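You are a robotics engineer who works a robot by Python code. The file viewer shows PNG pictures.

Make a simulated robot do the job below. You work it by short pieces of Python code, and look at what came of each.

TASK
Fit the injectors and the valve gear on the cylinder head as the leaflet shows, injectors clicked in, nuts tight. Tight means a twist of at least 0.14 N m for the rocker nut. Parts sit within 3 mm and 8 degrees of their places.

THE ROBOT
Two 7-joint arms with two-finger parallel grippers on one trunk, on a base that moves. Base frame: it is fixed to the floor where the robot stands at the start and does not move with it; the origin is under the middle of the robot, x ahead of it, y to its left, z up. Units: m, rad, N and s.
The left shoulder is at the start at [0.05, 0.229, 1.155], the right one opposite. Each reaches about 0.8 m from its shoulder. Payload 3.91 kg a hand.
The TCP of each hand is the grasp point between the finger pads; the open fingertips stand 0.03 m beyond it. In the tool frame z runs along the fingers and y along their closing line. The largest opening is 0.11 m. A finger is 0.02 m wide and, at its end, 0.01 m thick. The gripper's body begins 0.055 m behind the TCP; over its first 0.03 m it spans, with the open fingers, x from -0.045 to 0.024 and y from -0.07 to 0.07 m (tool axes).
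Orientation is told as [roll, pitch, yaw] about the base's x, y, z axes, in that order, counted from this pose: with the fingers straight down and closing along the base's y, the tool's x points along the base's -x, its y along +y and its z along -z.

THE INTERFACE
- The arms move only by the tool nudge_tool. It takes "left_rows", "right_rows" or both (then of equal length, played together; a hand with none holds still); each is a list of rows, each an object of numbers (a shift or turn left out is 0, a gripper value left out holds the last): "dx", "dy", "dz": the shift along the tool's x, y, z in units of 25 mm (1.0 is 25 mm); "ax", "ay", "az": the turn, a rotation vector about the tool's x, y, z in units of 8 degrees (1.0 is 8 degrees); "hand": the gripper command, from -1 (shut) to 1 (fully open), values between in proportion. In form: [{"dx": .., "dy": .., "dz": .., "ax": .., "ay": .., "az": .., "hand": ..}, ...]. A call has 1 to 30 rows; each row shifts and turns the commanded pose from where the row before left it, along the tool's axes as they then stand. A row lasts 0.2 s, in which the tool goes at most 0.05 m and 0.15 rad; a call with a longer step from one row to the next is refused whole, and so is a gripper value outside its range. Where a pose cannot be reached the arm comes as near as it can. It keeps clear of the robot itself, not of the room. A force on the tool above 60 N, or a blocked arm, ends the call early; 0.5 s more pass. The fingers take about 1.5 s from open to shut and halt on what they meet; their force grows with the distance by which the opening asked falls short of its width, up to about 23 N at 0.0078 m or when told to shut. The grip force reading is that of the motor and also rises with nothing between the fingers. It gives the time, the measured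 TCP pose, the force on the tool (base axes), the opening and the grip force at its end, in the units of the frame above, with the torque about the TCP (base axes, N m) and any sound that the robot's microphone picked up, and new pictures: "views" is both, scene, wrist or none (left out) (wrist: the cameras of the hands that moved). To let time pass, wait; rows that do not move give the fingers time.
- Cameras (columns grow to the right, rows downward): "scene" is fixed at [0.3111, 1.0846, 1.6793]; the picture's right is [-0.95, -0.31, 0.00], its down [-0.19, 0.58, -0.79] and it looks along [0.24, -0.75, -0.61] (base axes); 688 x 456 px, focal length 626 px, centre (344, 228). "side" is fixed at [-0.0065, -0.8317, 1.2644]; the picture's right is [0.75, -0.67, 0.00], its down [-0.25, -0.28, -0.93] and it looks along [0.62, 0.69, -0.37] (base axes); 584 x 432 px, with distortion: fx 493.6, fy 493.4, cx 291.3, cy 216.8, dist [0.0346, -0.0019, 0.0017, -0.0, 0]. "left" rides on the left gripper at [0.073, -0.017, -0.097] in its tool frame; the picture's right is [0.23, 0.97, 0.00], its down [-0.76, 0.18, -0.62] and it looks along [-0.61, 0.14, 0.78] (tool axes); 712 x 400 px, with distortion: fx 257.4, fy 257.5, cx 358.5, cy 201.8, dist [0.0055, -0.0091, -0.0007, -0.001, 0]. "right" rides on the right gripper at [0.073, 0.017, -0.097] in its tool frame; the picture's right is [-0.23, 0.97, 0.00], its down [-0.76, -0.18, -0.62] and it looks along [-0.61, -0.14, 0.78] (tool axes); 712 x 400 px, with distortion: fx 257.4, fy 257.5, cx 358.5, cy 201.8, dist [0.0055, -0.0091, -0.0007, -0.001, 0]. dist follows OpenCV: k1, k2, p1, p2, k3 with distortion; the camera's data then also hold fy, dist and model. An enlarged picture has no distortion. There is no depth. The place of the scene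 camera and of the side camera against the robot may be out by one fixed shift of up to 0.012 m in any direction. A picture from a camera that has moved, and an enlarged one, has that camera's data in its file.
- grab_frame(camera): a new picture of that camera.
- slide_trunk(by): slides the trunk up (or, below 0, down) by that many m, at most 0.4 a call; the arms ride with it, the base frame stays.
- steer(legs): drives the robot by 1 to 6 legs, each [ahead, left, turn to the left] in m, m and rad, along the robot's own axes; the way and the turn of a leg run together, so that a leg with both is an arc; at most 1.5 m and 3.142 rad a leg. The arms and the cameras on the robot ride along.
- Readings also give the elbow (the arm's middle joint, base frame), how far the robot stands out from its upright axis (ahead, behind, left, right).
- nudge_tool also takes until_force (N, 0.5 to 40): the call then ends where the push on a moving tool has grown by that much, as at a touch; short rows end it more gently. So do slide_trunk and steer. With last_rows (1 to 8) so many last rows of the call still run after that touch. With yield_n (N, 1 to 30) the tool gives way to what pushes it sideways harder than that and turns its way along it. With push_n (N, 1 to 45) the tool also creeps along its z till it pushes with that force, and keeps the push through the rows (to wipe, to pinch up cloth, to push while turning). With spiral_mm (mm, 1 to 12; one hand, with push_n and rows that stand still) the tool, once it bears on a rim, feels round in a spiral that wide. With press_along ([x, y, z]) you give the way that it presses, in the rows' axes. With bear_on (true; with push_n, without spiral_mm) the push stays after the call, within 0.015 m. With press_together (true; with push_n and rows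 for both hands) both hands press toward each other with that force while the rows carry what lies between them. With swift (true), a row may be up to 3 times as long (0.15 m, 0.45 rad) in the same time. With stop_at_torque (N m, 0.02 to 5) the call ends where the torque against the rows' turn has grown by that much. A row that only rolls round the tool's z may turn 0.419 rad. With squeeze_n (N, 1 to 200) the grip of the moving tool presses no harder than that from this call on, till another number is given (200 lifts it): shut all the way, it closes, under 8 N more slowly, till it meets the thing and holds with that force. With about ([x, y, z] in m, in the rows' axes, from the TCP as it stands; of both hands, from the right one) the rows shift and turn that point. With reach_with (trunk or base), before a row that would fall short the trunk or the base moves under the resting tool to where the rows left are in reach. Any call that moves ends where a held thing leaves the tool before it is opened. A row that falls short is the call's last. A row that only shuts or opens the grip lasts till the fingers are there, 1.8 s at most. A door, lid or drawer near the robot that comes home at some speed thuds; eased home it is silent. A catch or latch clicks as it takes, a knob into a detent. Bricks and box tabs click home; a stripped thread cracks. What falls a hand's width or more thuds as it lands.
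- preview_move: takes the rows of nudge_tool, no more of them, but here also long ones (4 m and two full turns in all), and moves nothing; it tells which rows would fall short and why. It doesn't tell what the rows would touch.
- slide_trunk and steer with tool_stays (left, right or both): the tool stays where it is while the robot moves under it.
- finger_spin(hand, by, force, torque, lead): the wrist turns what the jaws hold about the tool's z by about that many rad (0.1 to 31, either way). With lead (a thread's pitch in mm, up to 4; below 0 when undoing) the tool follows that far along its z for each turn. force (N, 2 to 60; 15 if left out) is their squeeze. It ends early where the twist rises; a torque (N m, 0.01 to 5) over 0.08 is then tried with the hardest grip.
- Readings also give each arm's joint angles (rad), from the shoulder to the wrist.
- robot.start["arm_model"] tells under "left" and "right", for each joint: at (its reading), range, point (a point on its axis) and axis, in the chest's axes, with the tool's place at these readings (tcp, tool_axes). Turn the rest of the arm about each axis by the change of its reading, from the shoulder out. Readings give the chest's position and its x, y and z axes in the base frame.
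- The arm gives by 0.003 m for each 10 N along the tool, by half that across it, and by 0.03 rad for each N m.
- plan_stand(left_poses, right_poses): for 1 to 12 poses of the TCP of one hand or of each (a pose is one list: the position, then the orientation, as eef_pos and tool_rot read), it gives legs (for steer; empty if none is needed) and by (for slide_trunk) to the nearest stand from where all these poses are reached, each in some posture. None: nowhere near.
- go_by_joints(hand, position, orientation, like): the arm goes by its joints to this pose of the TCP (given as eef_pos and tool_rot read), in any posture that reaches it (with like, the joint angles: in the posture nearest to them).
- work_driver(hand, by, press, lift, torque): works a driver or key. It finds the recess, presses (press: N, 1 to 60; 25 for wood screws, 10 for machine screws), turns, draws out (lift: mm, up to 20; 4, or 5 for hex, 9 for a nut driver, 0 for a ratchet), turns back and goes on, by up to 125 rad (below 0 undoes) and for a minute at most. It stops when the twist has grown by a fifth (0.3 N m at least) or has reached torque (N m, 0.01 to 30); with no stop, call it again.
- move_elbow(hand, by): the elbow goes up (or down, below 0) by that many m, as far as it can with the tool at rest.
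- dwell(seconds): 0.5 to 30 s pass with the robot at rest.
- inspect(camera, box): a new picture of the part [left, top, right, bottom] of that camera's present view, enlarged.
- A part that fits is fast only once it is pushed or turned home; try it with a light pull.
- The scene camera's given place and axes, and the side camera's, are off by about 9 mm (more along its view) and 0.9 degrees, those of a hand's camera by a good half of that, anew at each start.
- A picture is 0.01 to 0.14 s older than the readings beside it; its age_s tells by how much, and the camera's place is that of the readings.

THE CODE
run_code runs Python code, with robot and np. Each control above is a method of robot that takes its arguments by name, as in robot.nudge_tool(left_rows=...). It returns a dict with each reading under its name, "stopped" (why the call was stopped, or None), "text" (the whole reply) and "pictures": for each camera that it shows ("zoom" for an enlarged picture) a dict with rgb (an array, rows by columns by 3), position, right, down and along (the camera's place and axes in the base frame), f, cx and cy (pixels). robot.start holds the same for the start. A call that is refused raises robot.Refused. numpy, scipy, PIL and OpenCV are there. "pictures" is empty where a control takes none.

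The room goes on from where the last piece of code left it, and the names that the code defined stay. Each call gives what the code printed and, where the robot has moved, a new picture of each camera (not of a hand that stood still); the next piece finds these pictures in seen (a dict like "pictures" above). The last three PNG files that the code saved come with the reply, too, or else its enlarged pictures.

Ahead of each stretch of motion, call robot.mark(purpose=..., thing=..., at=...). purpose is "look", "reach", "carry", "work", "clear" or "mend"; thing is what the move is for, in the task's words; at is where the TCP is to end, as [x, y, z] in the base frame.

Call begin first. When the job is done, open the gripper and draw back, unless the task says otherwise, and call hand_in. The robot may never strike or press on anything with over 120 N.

Request:
begin()

```text
The code runs in /workdir/runs/start0.
time_s: 0.0
left_eef_pos: [0.308, 0.1702, 1.1761]
left_tool_rot: [0.001, 0.001, 0.002]
left_contact_force: [-0.8, 0.1, 0.5]
left_moment: [-0.03, -0.02, -0.02]
left_width: 0.1099
left_grasp_force: 0.0
left_joint angles: [1.855, 0.784, -1.107, 2.1, -1.016, 2.011, -1.648]
left_elbow: [0.27, 0.4329, 1.2302]
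right_eef_pos: [0.3398, -0.093, 1.1607]
right_tool_rot: [0.001, -0.002, 0.001]
right_contact_force: [0.1, 1.0, 0.2]
right_moment: [0.0, 0.01, 0.0]
right_width: 0.1103
right_grasp_force: 0.1
right_joint angles: [1.754, 0.499, -1.1, 1.953, -1.18, 2.011, -1.559]
right_elbow: [0.3248, -0.3633, 1.2156]
trunk travel left (down, up): [-0.375, 0.128]
robot x, y, heading: [-0.0051, 0.0011, 0.001]
stands out: [0.396, 0.295, 0.504, 0.429]
chest position: [0.0001, -0.0014, 1.1553]
chest axes: [[1.0, 0.0, 0.0], [0.0, 1.0, 0.0], [0.0, 0.0, 1.0]]
at 0 s; pictures: scene, right, left, side
```

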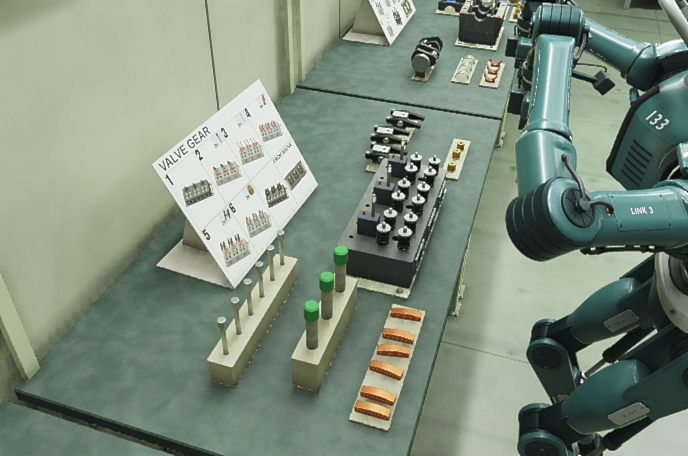

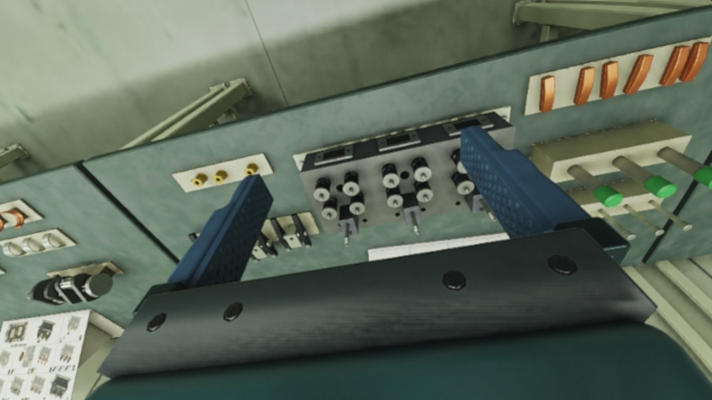

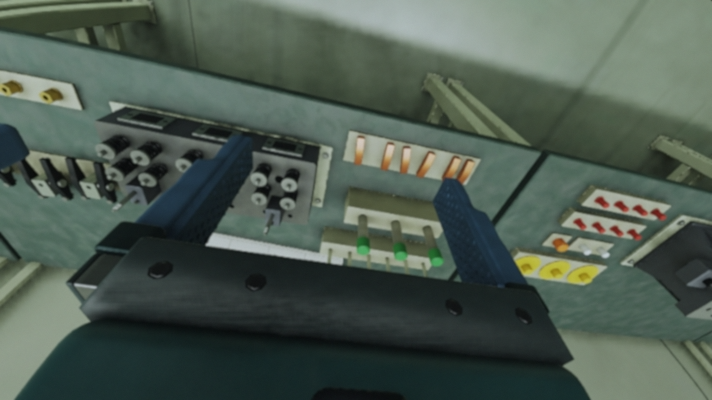

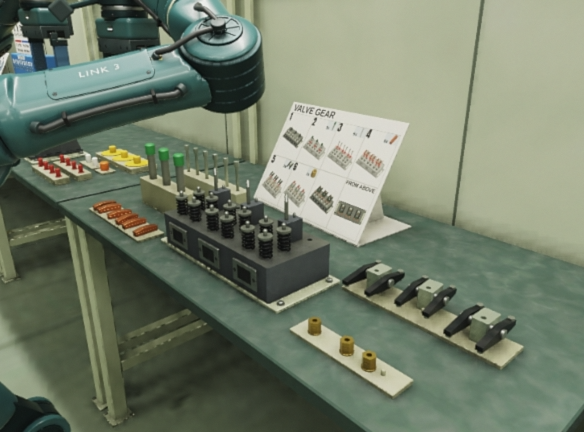

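```python
from PIL import Image
import json
print(robot.start.keys())
print({k:v for k,v in robot.start.items() if k not in('pictures','text')})
def sv(p,name):
    Image.fromarray(np.asarray(p['rgb']).astype(np.uint8)).save(name)
r=robot.inspect(camera='scene',box=[145,70,325,295])
print(r['text']); print({k:v for k,v in r['pictures']['zoom'].items() if k!='rgb'}, r['pictures']['zoom']['rgb'].shape)
sv(r['pictures']['zoom'],'a.png')
r=robot.inspect(camera='side',box=[250,95,415,250])
sv(r['pictures']['zoom'],'b.png')
```

```text
dict_keys(['stopped', 'text', 'time_s', 'left_eef_pos', 'left_tool_rot', 'left_contact_force', 'left_moment', 'left_width', 'left_grasp_force', 'left_joint angles', 'left_elbow', 'right_eef_pos', 'right_tool_rot', 'right_contact_force', 'right_moment', 'right_width', 'right_grasp_force', 'right_joint angles', 'right_elbow', 'trunk travel left (down, up)', 'robot x, y, heading', 'stands out', 'chest position', 'chest axes', 'pictures', 'arm_model'])
{'stopped': None, 'time_s': 0.0, 'left_eef_pos': [0.308, 0.1702, 1.1761], 'left_tool_rot': [0.001, 0.001, 0.002], 'left_contact_force': [-0.8, 0.1, 0.5], 'left_moment': [-0.03, -0.02, -0.02], 'left_width': 0.1099, 'left_grasp_force': 0.0, 'left_joint angles': [1.855, 0.784, -1.107, 2.1, -1.016, 2.011, -1.648], 'left_elbow': [0.27, 0.4329, 1.2302], 'right_eef_pos': [0.3398, -0.093, 1.1607], 'right_tool_rot': [0.001, -0.002, 0.001], 'right_contact_force': [0.1, 1.0, 0.2], 'right_moment': [0.0, 0.01, 0.0], 'right_width': 0.1103, 'right_grasp_force': 0.1, 'right_joint angles': [1.754, 0.499, -1.1, 1.953, -1.18, 2.011, -1.559], 'right_elbow': [0.3248, -0.3633, 1.2156], 'trunk travel left (down, up)': [-0.375, 0.128], 'robot x, y, heading': [-0.0051, 0.0011, 0.001], 'stands out': [0.396, 0.295, 0.504, 0.429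], 'chest position': [0.0001, -0.0014, 1.1553], 'chest axes': [[1.0, 0.0, 0.0], [0.0, 1.0, 0.0], [0.0, 0.0, 1.0]], 'arm_model': {'left': {'at': [1.85598, 0.78295, -1.10619, 2.09876, -1.01543, 2.00992, -1.64829], 'range': [[-1.15192, 2.96706], [-0.40143, 2.56563], [-2.56563, 2.56563], [0.03491, 2.51327], [-2.86234, 2.86234], [-2.00713, 2.00713], [-3.00197, 3.00197]], 'point': [[0.05, 0.1646, 0.0], [0.05, 0.229, 0.0], [0.1133, 0.2946, 0.0185], [0.2704, 0.435, 0.0739], [0.2939, 0.3541, 0.1242], [0.3084, 0.17, 0.2108], [0.3084, 0.17, 0.1558]], 'axis': [[0.0, -1.0, 0.0], [-0.2813, 0.0, 0.9596], [-0.6802, -0.7054, -0.1994], [0.5548, -0.3176, -0.769], [-0.0712, 0.9028, -0.4242], [0.9969, 0.0791, 0.0009], [-0.0008, -0.0012, 1.0]], 'slides': [False, False, False, False, False, False, False], 'tcp': [0.3085, 0.1702, 0.0208], 'tool_axes': [[-1.0, -0.0017, -0.0008], [-0.0017, 1.0, 0.0012], [0.0008, 0.0012, -1.0]]}, 'right': {'at': [1.75475, 0.49882, -1.09868, 1.95285, -1.17967, 2.00992, -1.55858], 'range': [[-1.15192, 2.96706], [-0.40143, 2.56563], [-2.56563, 2.56563], [0.03491, 2.51327], [-2.86234, 2.86234], [-2.00713, 2.00713], [-3.00197, 3.00197]], 'point': [[0.05, -0.1646, 0.0], [0.05, -0.229, 0.0], [0.1303, -0.2735, 0.0149], [0.3244, -0.3616, 0.0603], [0.3419, -0.2779, 0.1082], [0.3397, -0.0935, 0.1953], [0.3397, -0.0933, 0.1403]], 'axis': [[0.0, -1.0, 0.0], [0.1828, 0.0, -0.9831], [0.8634, -0.4783, 0.1606], [-0.3767, -0.3993, 0.8359], [-0.0105, 0.9041, 0.4272], [-0.9999, -0.0116, 0.0], [0.0, 0.0022, -1.0]], 'slides': [False, False, False, False, False, False, False], 'tcp': [0.3397, -0.093, 0.0053], 'tool_axes': [[-1.0, 0.0007, 0.0], [0.0007, 1.0, 0.0022], [0.0, 0.0022, -1.0]]}}}
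2.03 times; it has an f, cx and cy of its own
{'position': array([0.3111, 1.0846, 1.6793]), 'right': array([-0.9517, -0.3071,  0.    ]), 'down': array([-0.1886,  0.5845, -0.7892]), 'along': array([ 0.2424, -0.7511, -0.6141]), 'f': 1269.6, 'cx': 564.9, 'cy': 320.2, 'age_s': 0.09} (456, 688, 3)
at 0 s; pictures: a.png, b.png
```

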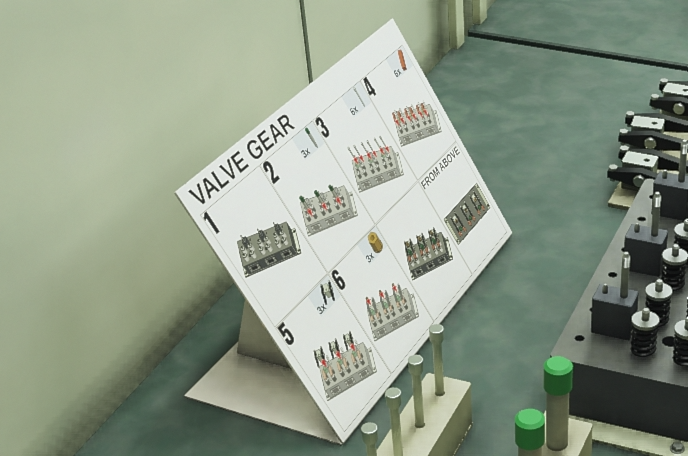

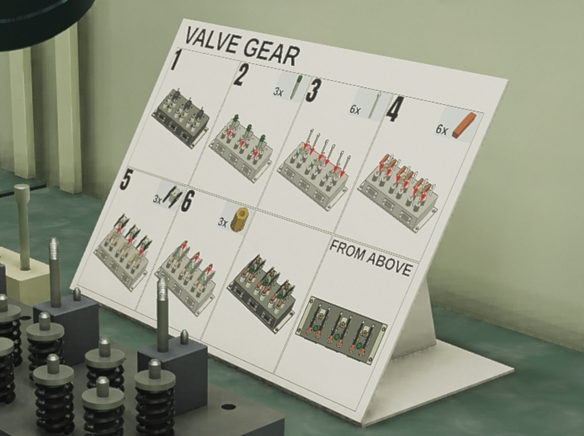

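```python
def zoom(cam,box):
    r=robot.inspect(camera=cam,box=box); return r['pictures']['zoom']
def mont(ps,name,cols=2,s=1.0):
    ims=[np.asarray(p['rgb'] if isinstance(p,dict) else p).astype(np.uint8) for p in ps]
    h=max(i.shape[0] for i in ims); w=max(i.shape[1] for i in ims)
    rows=(len(ims)+cols-1)//cols
    M=np.zeros((rows*h,cols*w,3),np.uint8)
    for k,i in enumerate(ims):
        M[(k//cols)*h:(k//cols)*h+i.shape[0],(k%cols)*w:(k%cols)*w+i.shape[1]]=i
    im=Image.fromarray(M)
    if s!=1: im=im.resize((int(im.width*s),int(im.height*s)),Image.LANCZOS)
    im.save(name)
ps=[zoom('side',b) for b in ([275,110,345,165],[325,118,405,190],[260,160,330,215],[310,170,385,235])]
mont(ps,'a.png',2,1.3)
ps=[zoom('scene',b) for b in ([160,130,255,215],[220,90,300,175],[190,190,280,275],[245,145,320,220])]
mont(ps,'b.png',2,1.2)
```

```text
at 0 s; pictures: a.png, b.png
```

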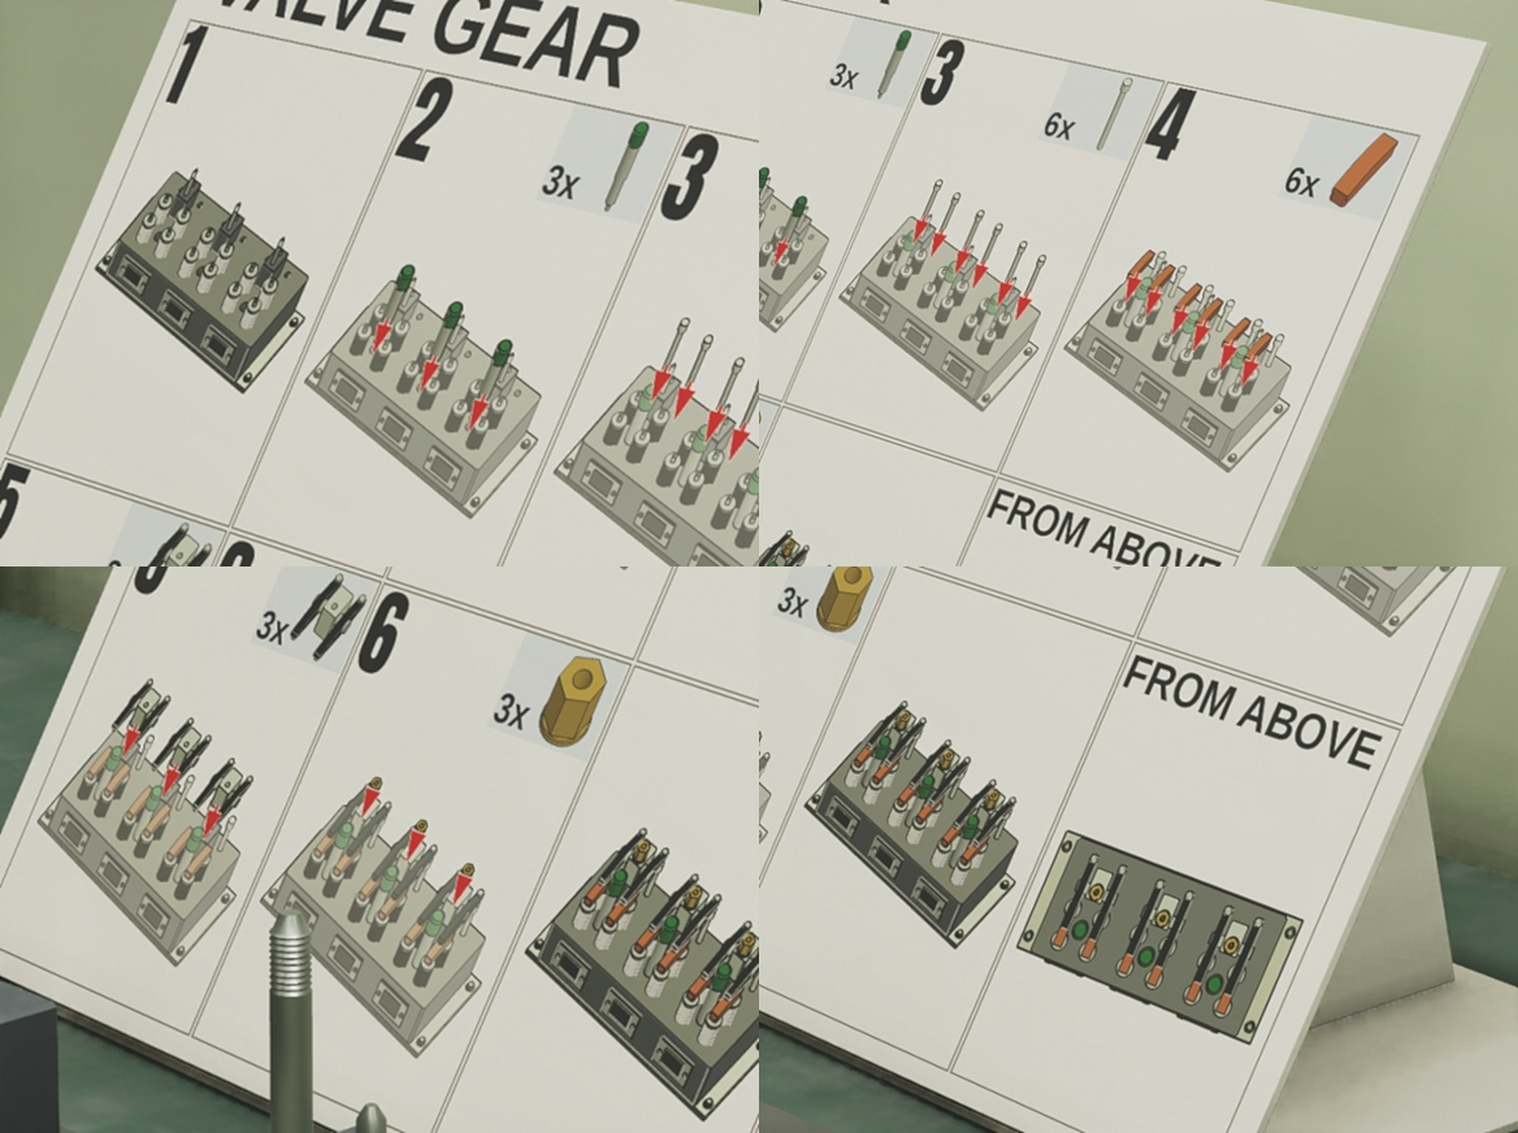

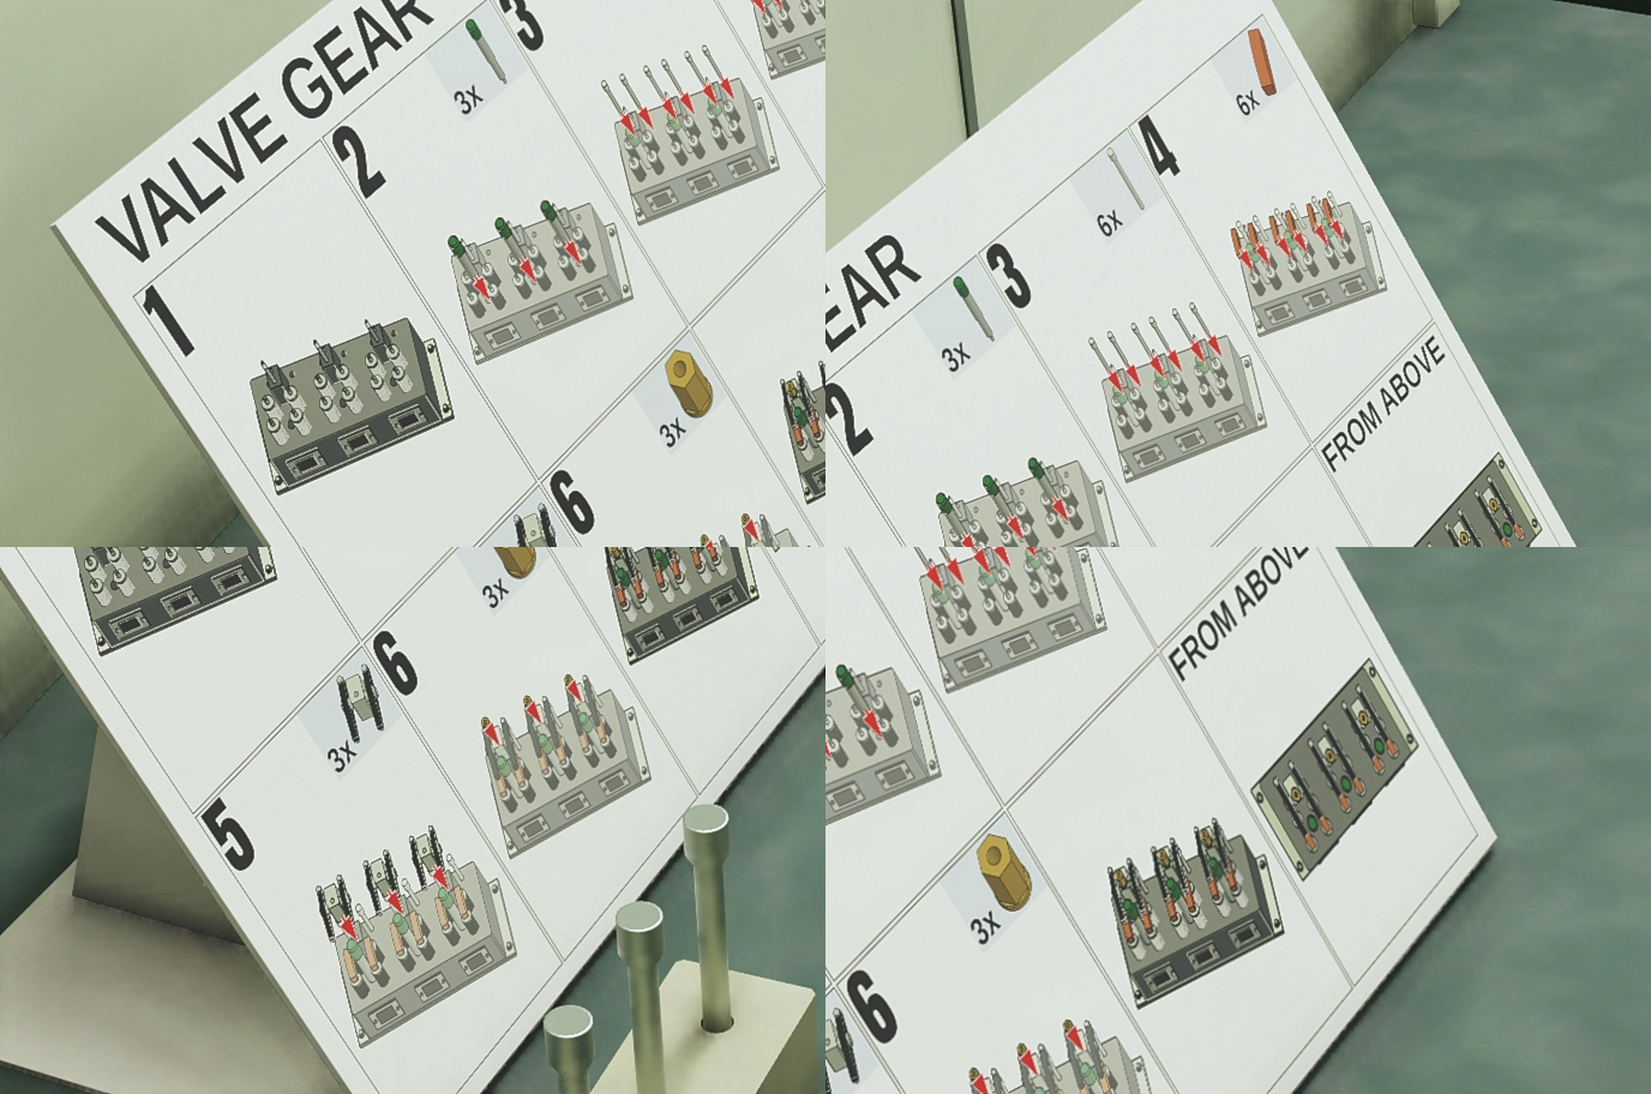

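```python
Z={}
Z['s_head1']=zoom('scene',[335,195,450,300]); Z['s_head2']=zoom('scene',[355,140,470,220])
Z['s_rock']=zoom('scene',[355,105,470,185]); Z['s_inj']=zoom('scene',[270,235,380,395])
mont([Z[k] for k in ('s_head1','s_head2','s_rock','s_inj')],'a.png',2,1.25)
Z['d_head1']=zoom('side',[230,190,340,300]); Z['d_head2']=zoom('side',[150,170,260,270])
Z['d_rock']=zoom('side',[335,250,460,340]); Z['d_rock2']=zoom('side',[430,290,530,370])
mont([Z[k] for k in ('d_head1','d_head2','d_rock','d_rock2')],'b.png',2,1.4)
Z['d_nut']=zoom('side',[290,305,400,395]); Z['d_br']=zoom('side',[85,190,175,250])
Z['s_br']=zoom('scene',[345,300,440,370]); Z['s_br2']=zoom('scene',[335,360,430,435])
mont([Z[k] for k in ('d_nut','d_br','s_br','s_br2')],'c.png',2,1.25)
```

```text
at 0 s; pictures: a.png, b.png, c.png
```

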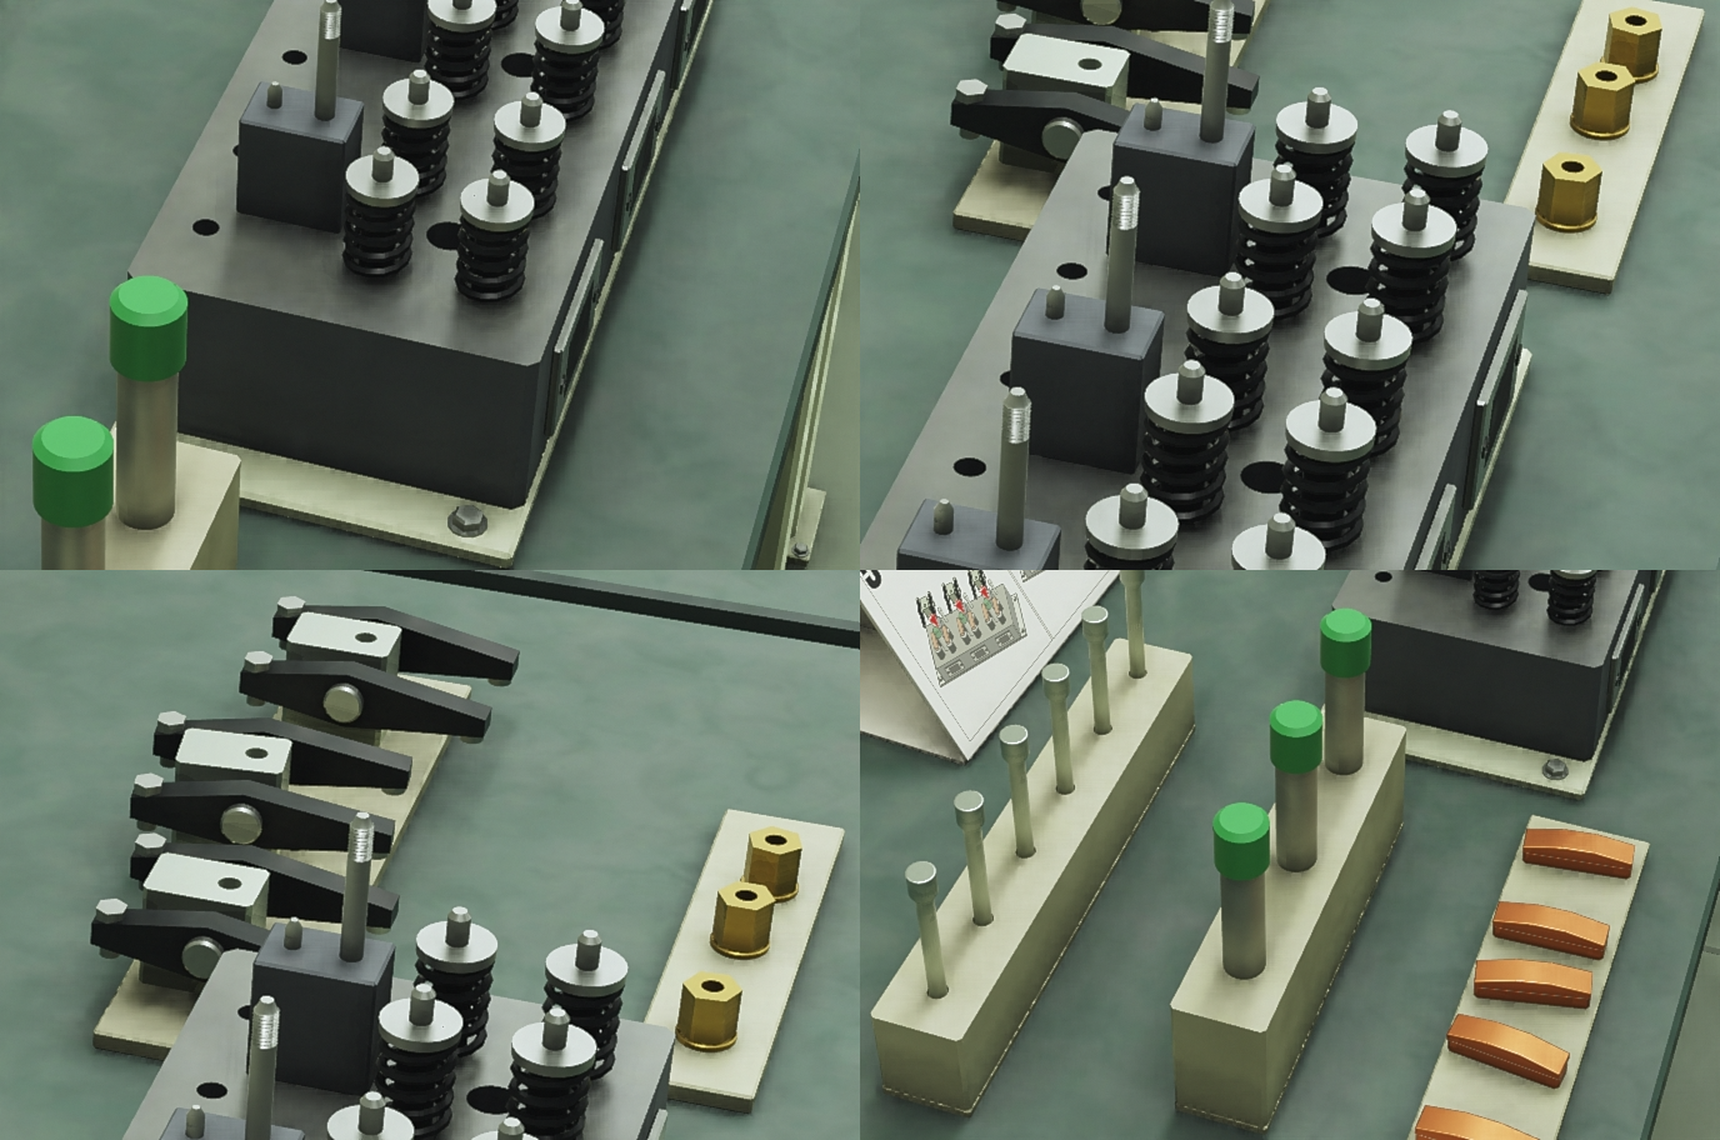

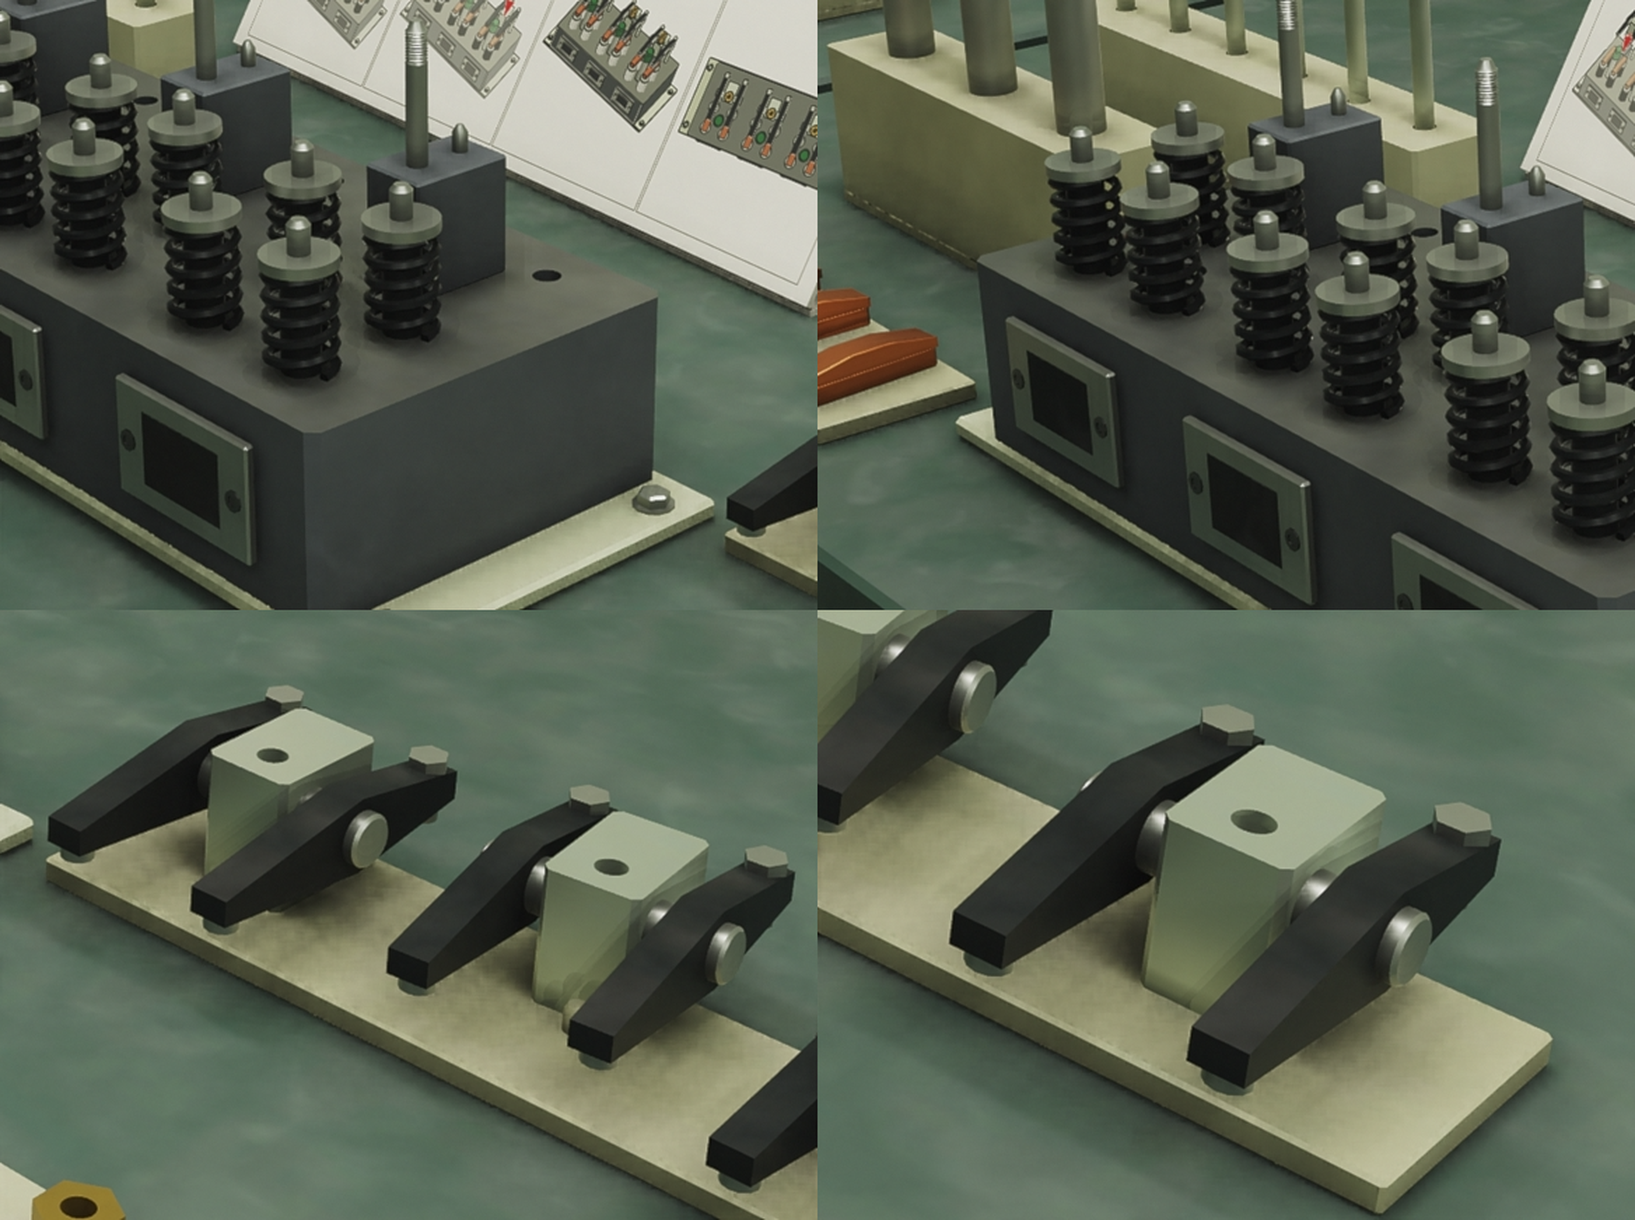

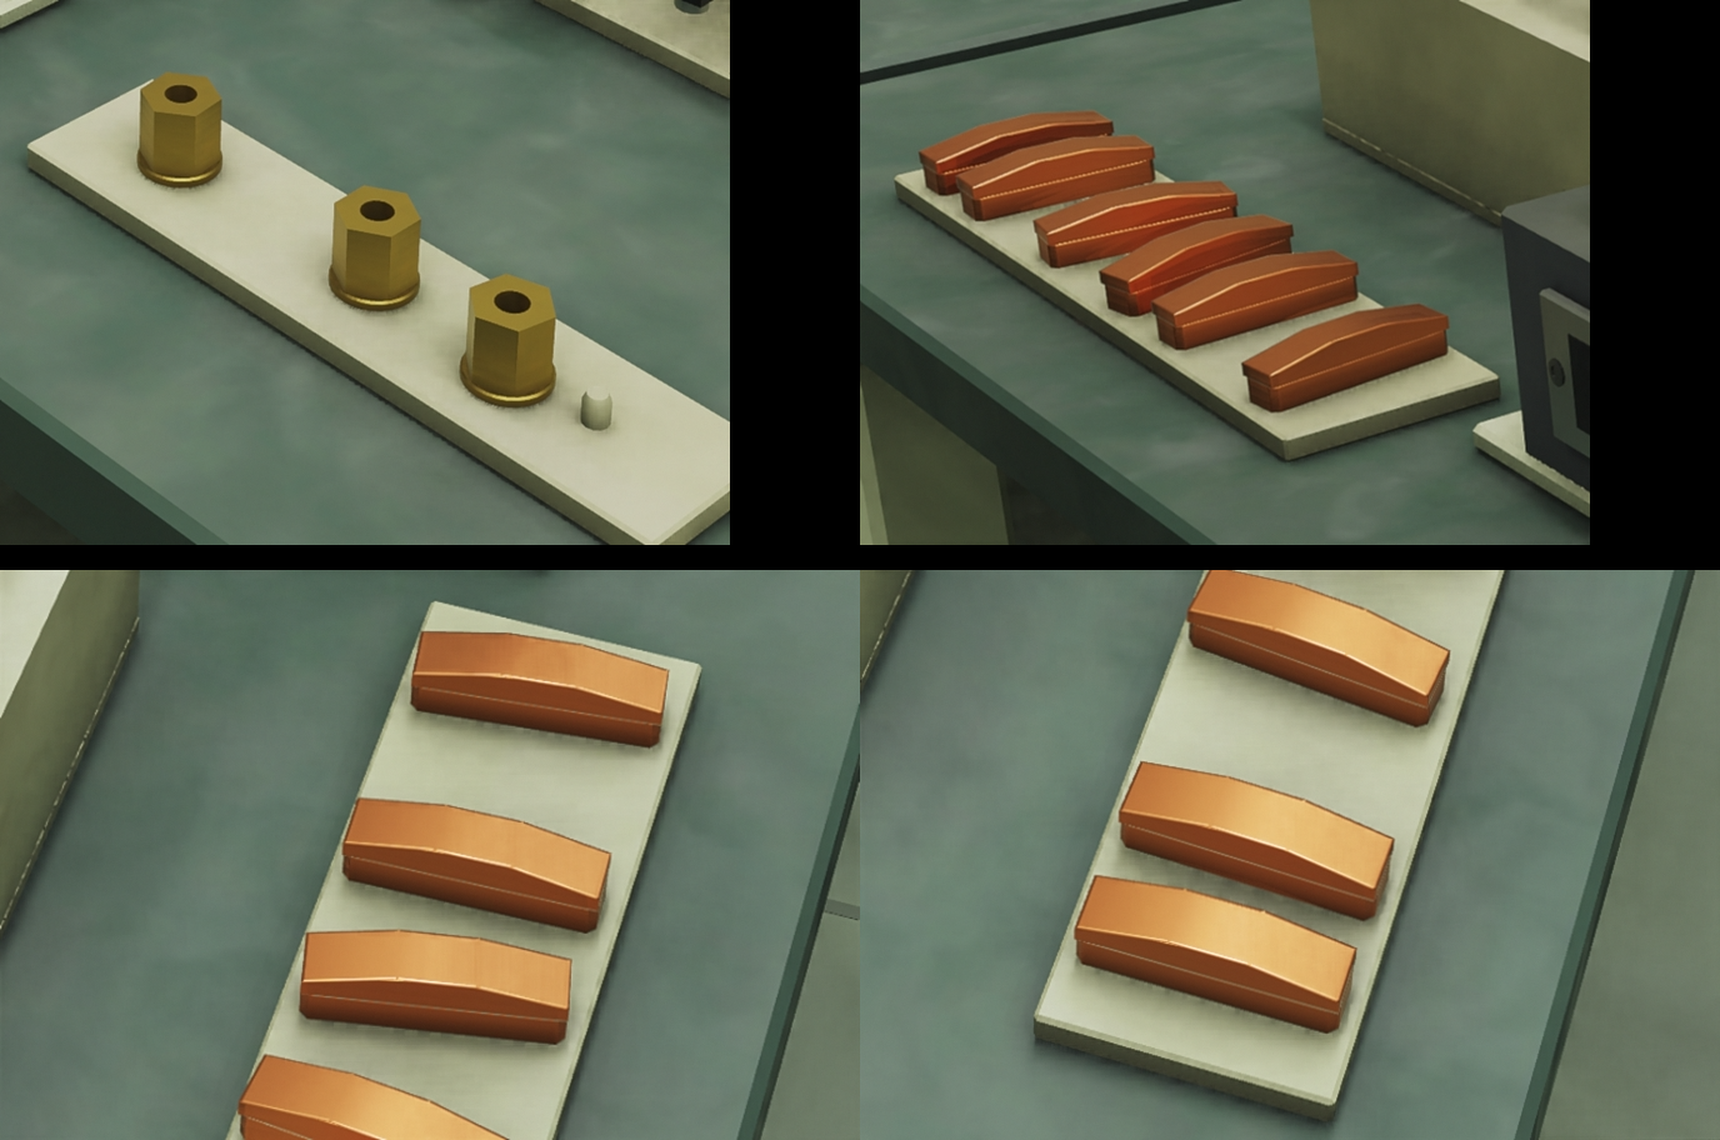

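```python
Z['r1']=zoom('right',[295,130,440,260]); Z['r2']=zoom('right',[165,140,325,270])
Z['r3']=zoom('right',[520,30,712,140]); Z['r4']=zoom('right',[520,110,712,245])
mont([Z[k] for k in ('r1','r2','r3','r4')],'a.png',2,1.2)
Z['l1']=zoom('left',[85,100,220,220]); Z['l2']=zoom('left',[215,125,345,245])
Z['l3']=zoom('left',[335,115,490,195]); Z['l4']=zoom('left',[310,180,460,280])
mont([Z[k] for k in ('l1','l2','l3','l4')],'b.png',2,1.2)
for k in ('r1','l1'): print({a:b for a,b in Z[k].items() if a!='rgb'})
for c,p in robot.start['pictures'].items(): print(c,{a:b for a,b in p.items() if a!='rgb'})
```

```text
{'position': array([ 0.2672, -0.075 ,  1.257 ]), 'right': array([0.229 , 0.9734, 0.0033]), 'down': array([ 0.7612, -0.1812,  0.6227]), 'along': array([ 0.6067, -0.1401, -0.7825]), 'f': 788.1, 'cx': 328.2, 'cy': 219.4, 'age_s': 0.037}
{'position': array([0.2359, 0.1514, 1.2723]), 'right': array([-2.286e-01,  9.735e-01,  9.000e-04]), 'down': array([0.7605, 0.178 , 0.6244]), 'along': array([ 0.6077,  0.1435, -0.7811]), 'f': 849.4, 'cx': 1037.0, 'cy': 336.8, 'age_s': 0.029}
scene {'position': array([0.3111, 1.0846, 1.6793]), 'right': array([-0.9517, -0.3071,  0.    ]), 'down': array([-0.1886,  0.5845, -0.7892]), 'along': array([ 0.2424, -0.7511, -0.6141]), 'f': 626.4, 'cx': 344.0, 'cy': 228.0, 'age_s': 0.09}
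right {'position': array([ 0.2672, -0.075 ,  1.257 ]), 'right': array([0.229 , 0.9734, 0.0033]), 'down': array([ 0.7612, -0.1812,  0.6227]), 'along': array([ 0.6067, -0.1401, -0.7825]), 'f': 257.4, 'cx': 358.5, 'cy': 201.8, 'fy': 257.5, 'dist': array([ 0.0055, -0.0091, -0.0007, -0.001 ,  0.    ]), 'model': 'radial', 'age_s': 0.037}
left {'position': array([0.2359, 0.1514, 1.2723]), 'right': array([-2.286e-01,  9.735e-01,  9.000e-04]), 'down': array([0.7605, 0.178 , 0.6244]), 'along': array([ 0.6077,  0.1435, -0.7811]), 'f': 257.4, 'cx': 358.5, 'cy': 201.8, 'fy': 257.5, 'dist': array([ 0.0055, -0.0091, -0.0007, -0.001 ,  0.    ]), 'model': 'radial', 'age_s': 0.029}
side {'position': array([-0.0065, -0.8317,  1.2644]), 'right': array([ 0.7466, -0.6653,  0.    ]), 'down': array([-0.2479, -0.2781, -0.928 ]), 'along': array([ 0.6174,  0.6928, -0.3725]), 'f': 493.6, 'cx': 291.3, 'cy': 216.8, 'fy': 493.4, 'dist': array([ 0.0346, -0.0019,  0.0017, -0.    ,  0.    ]), 'model': 'radial', 'age_s': 0.067}
at 0 s; pictures: a.png, b.png
```

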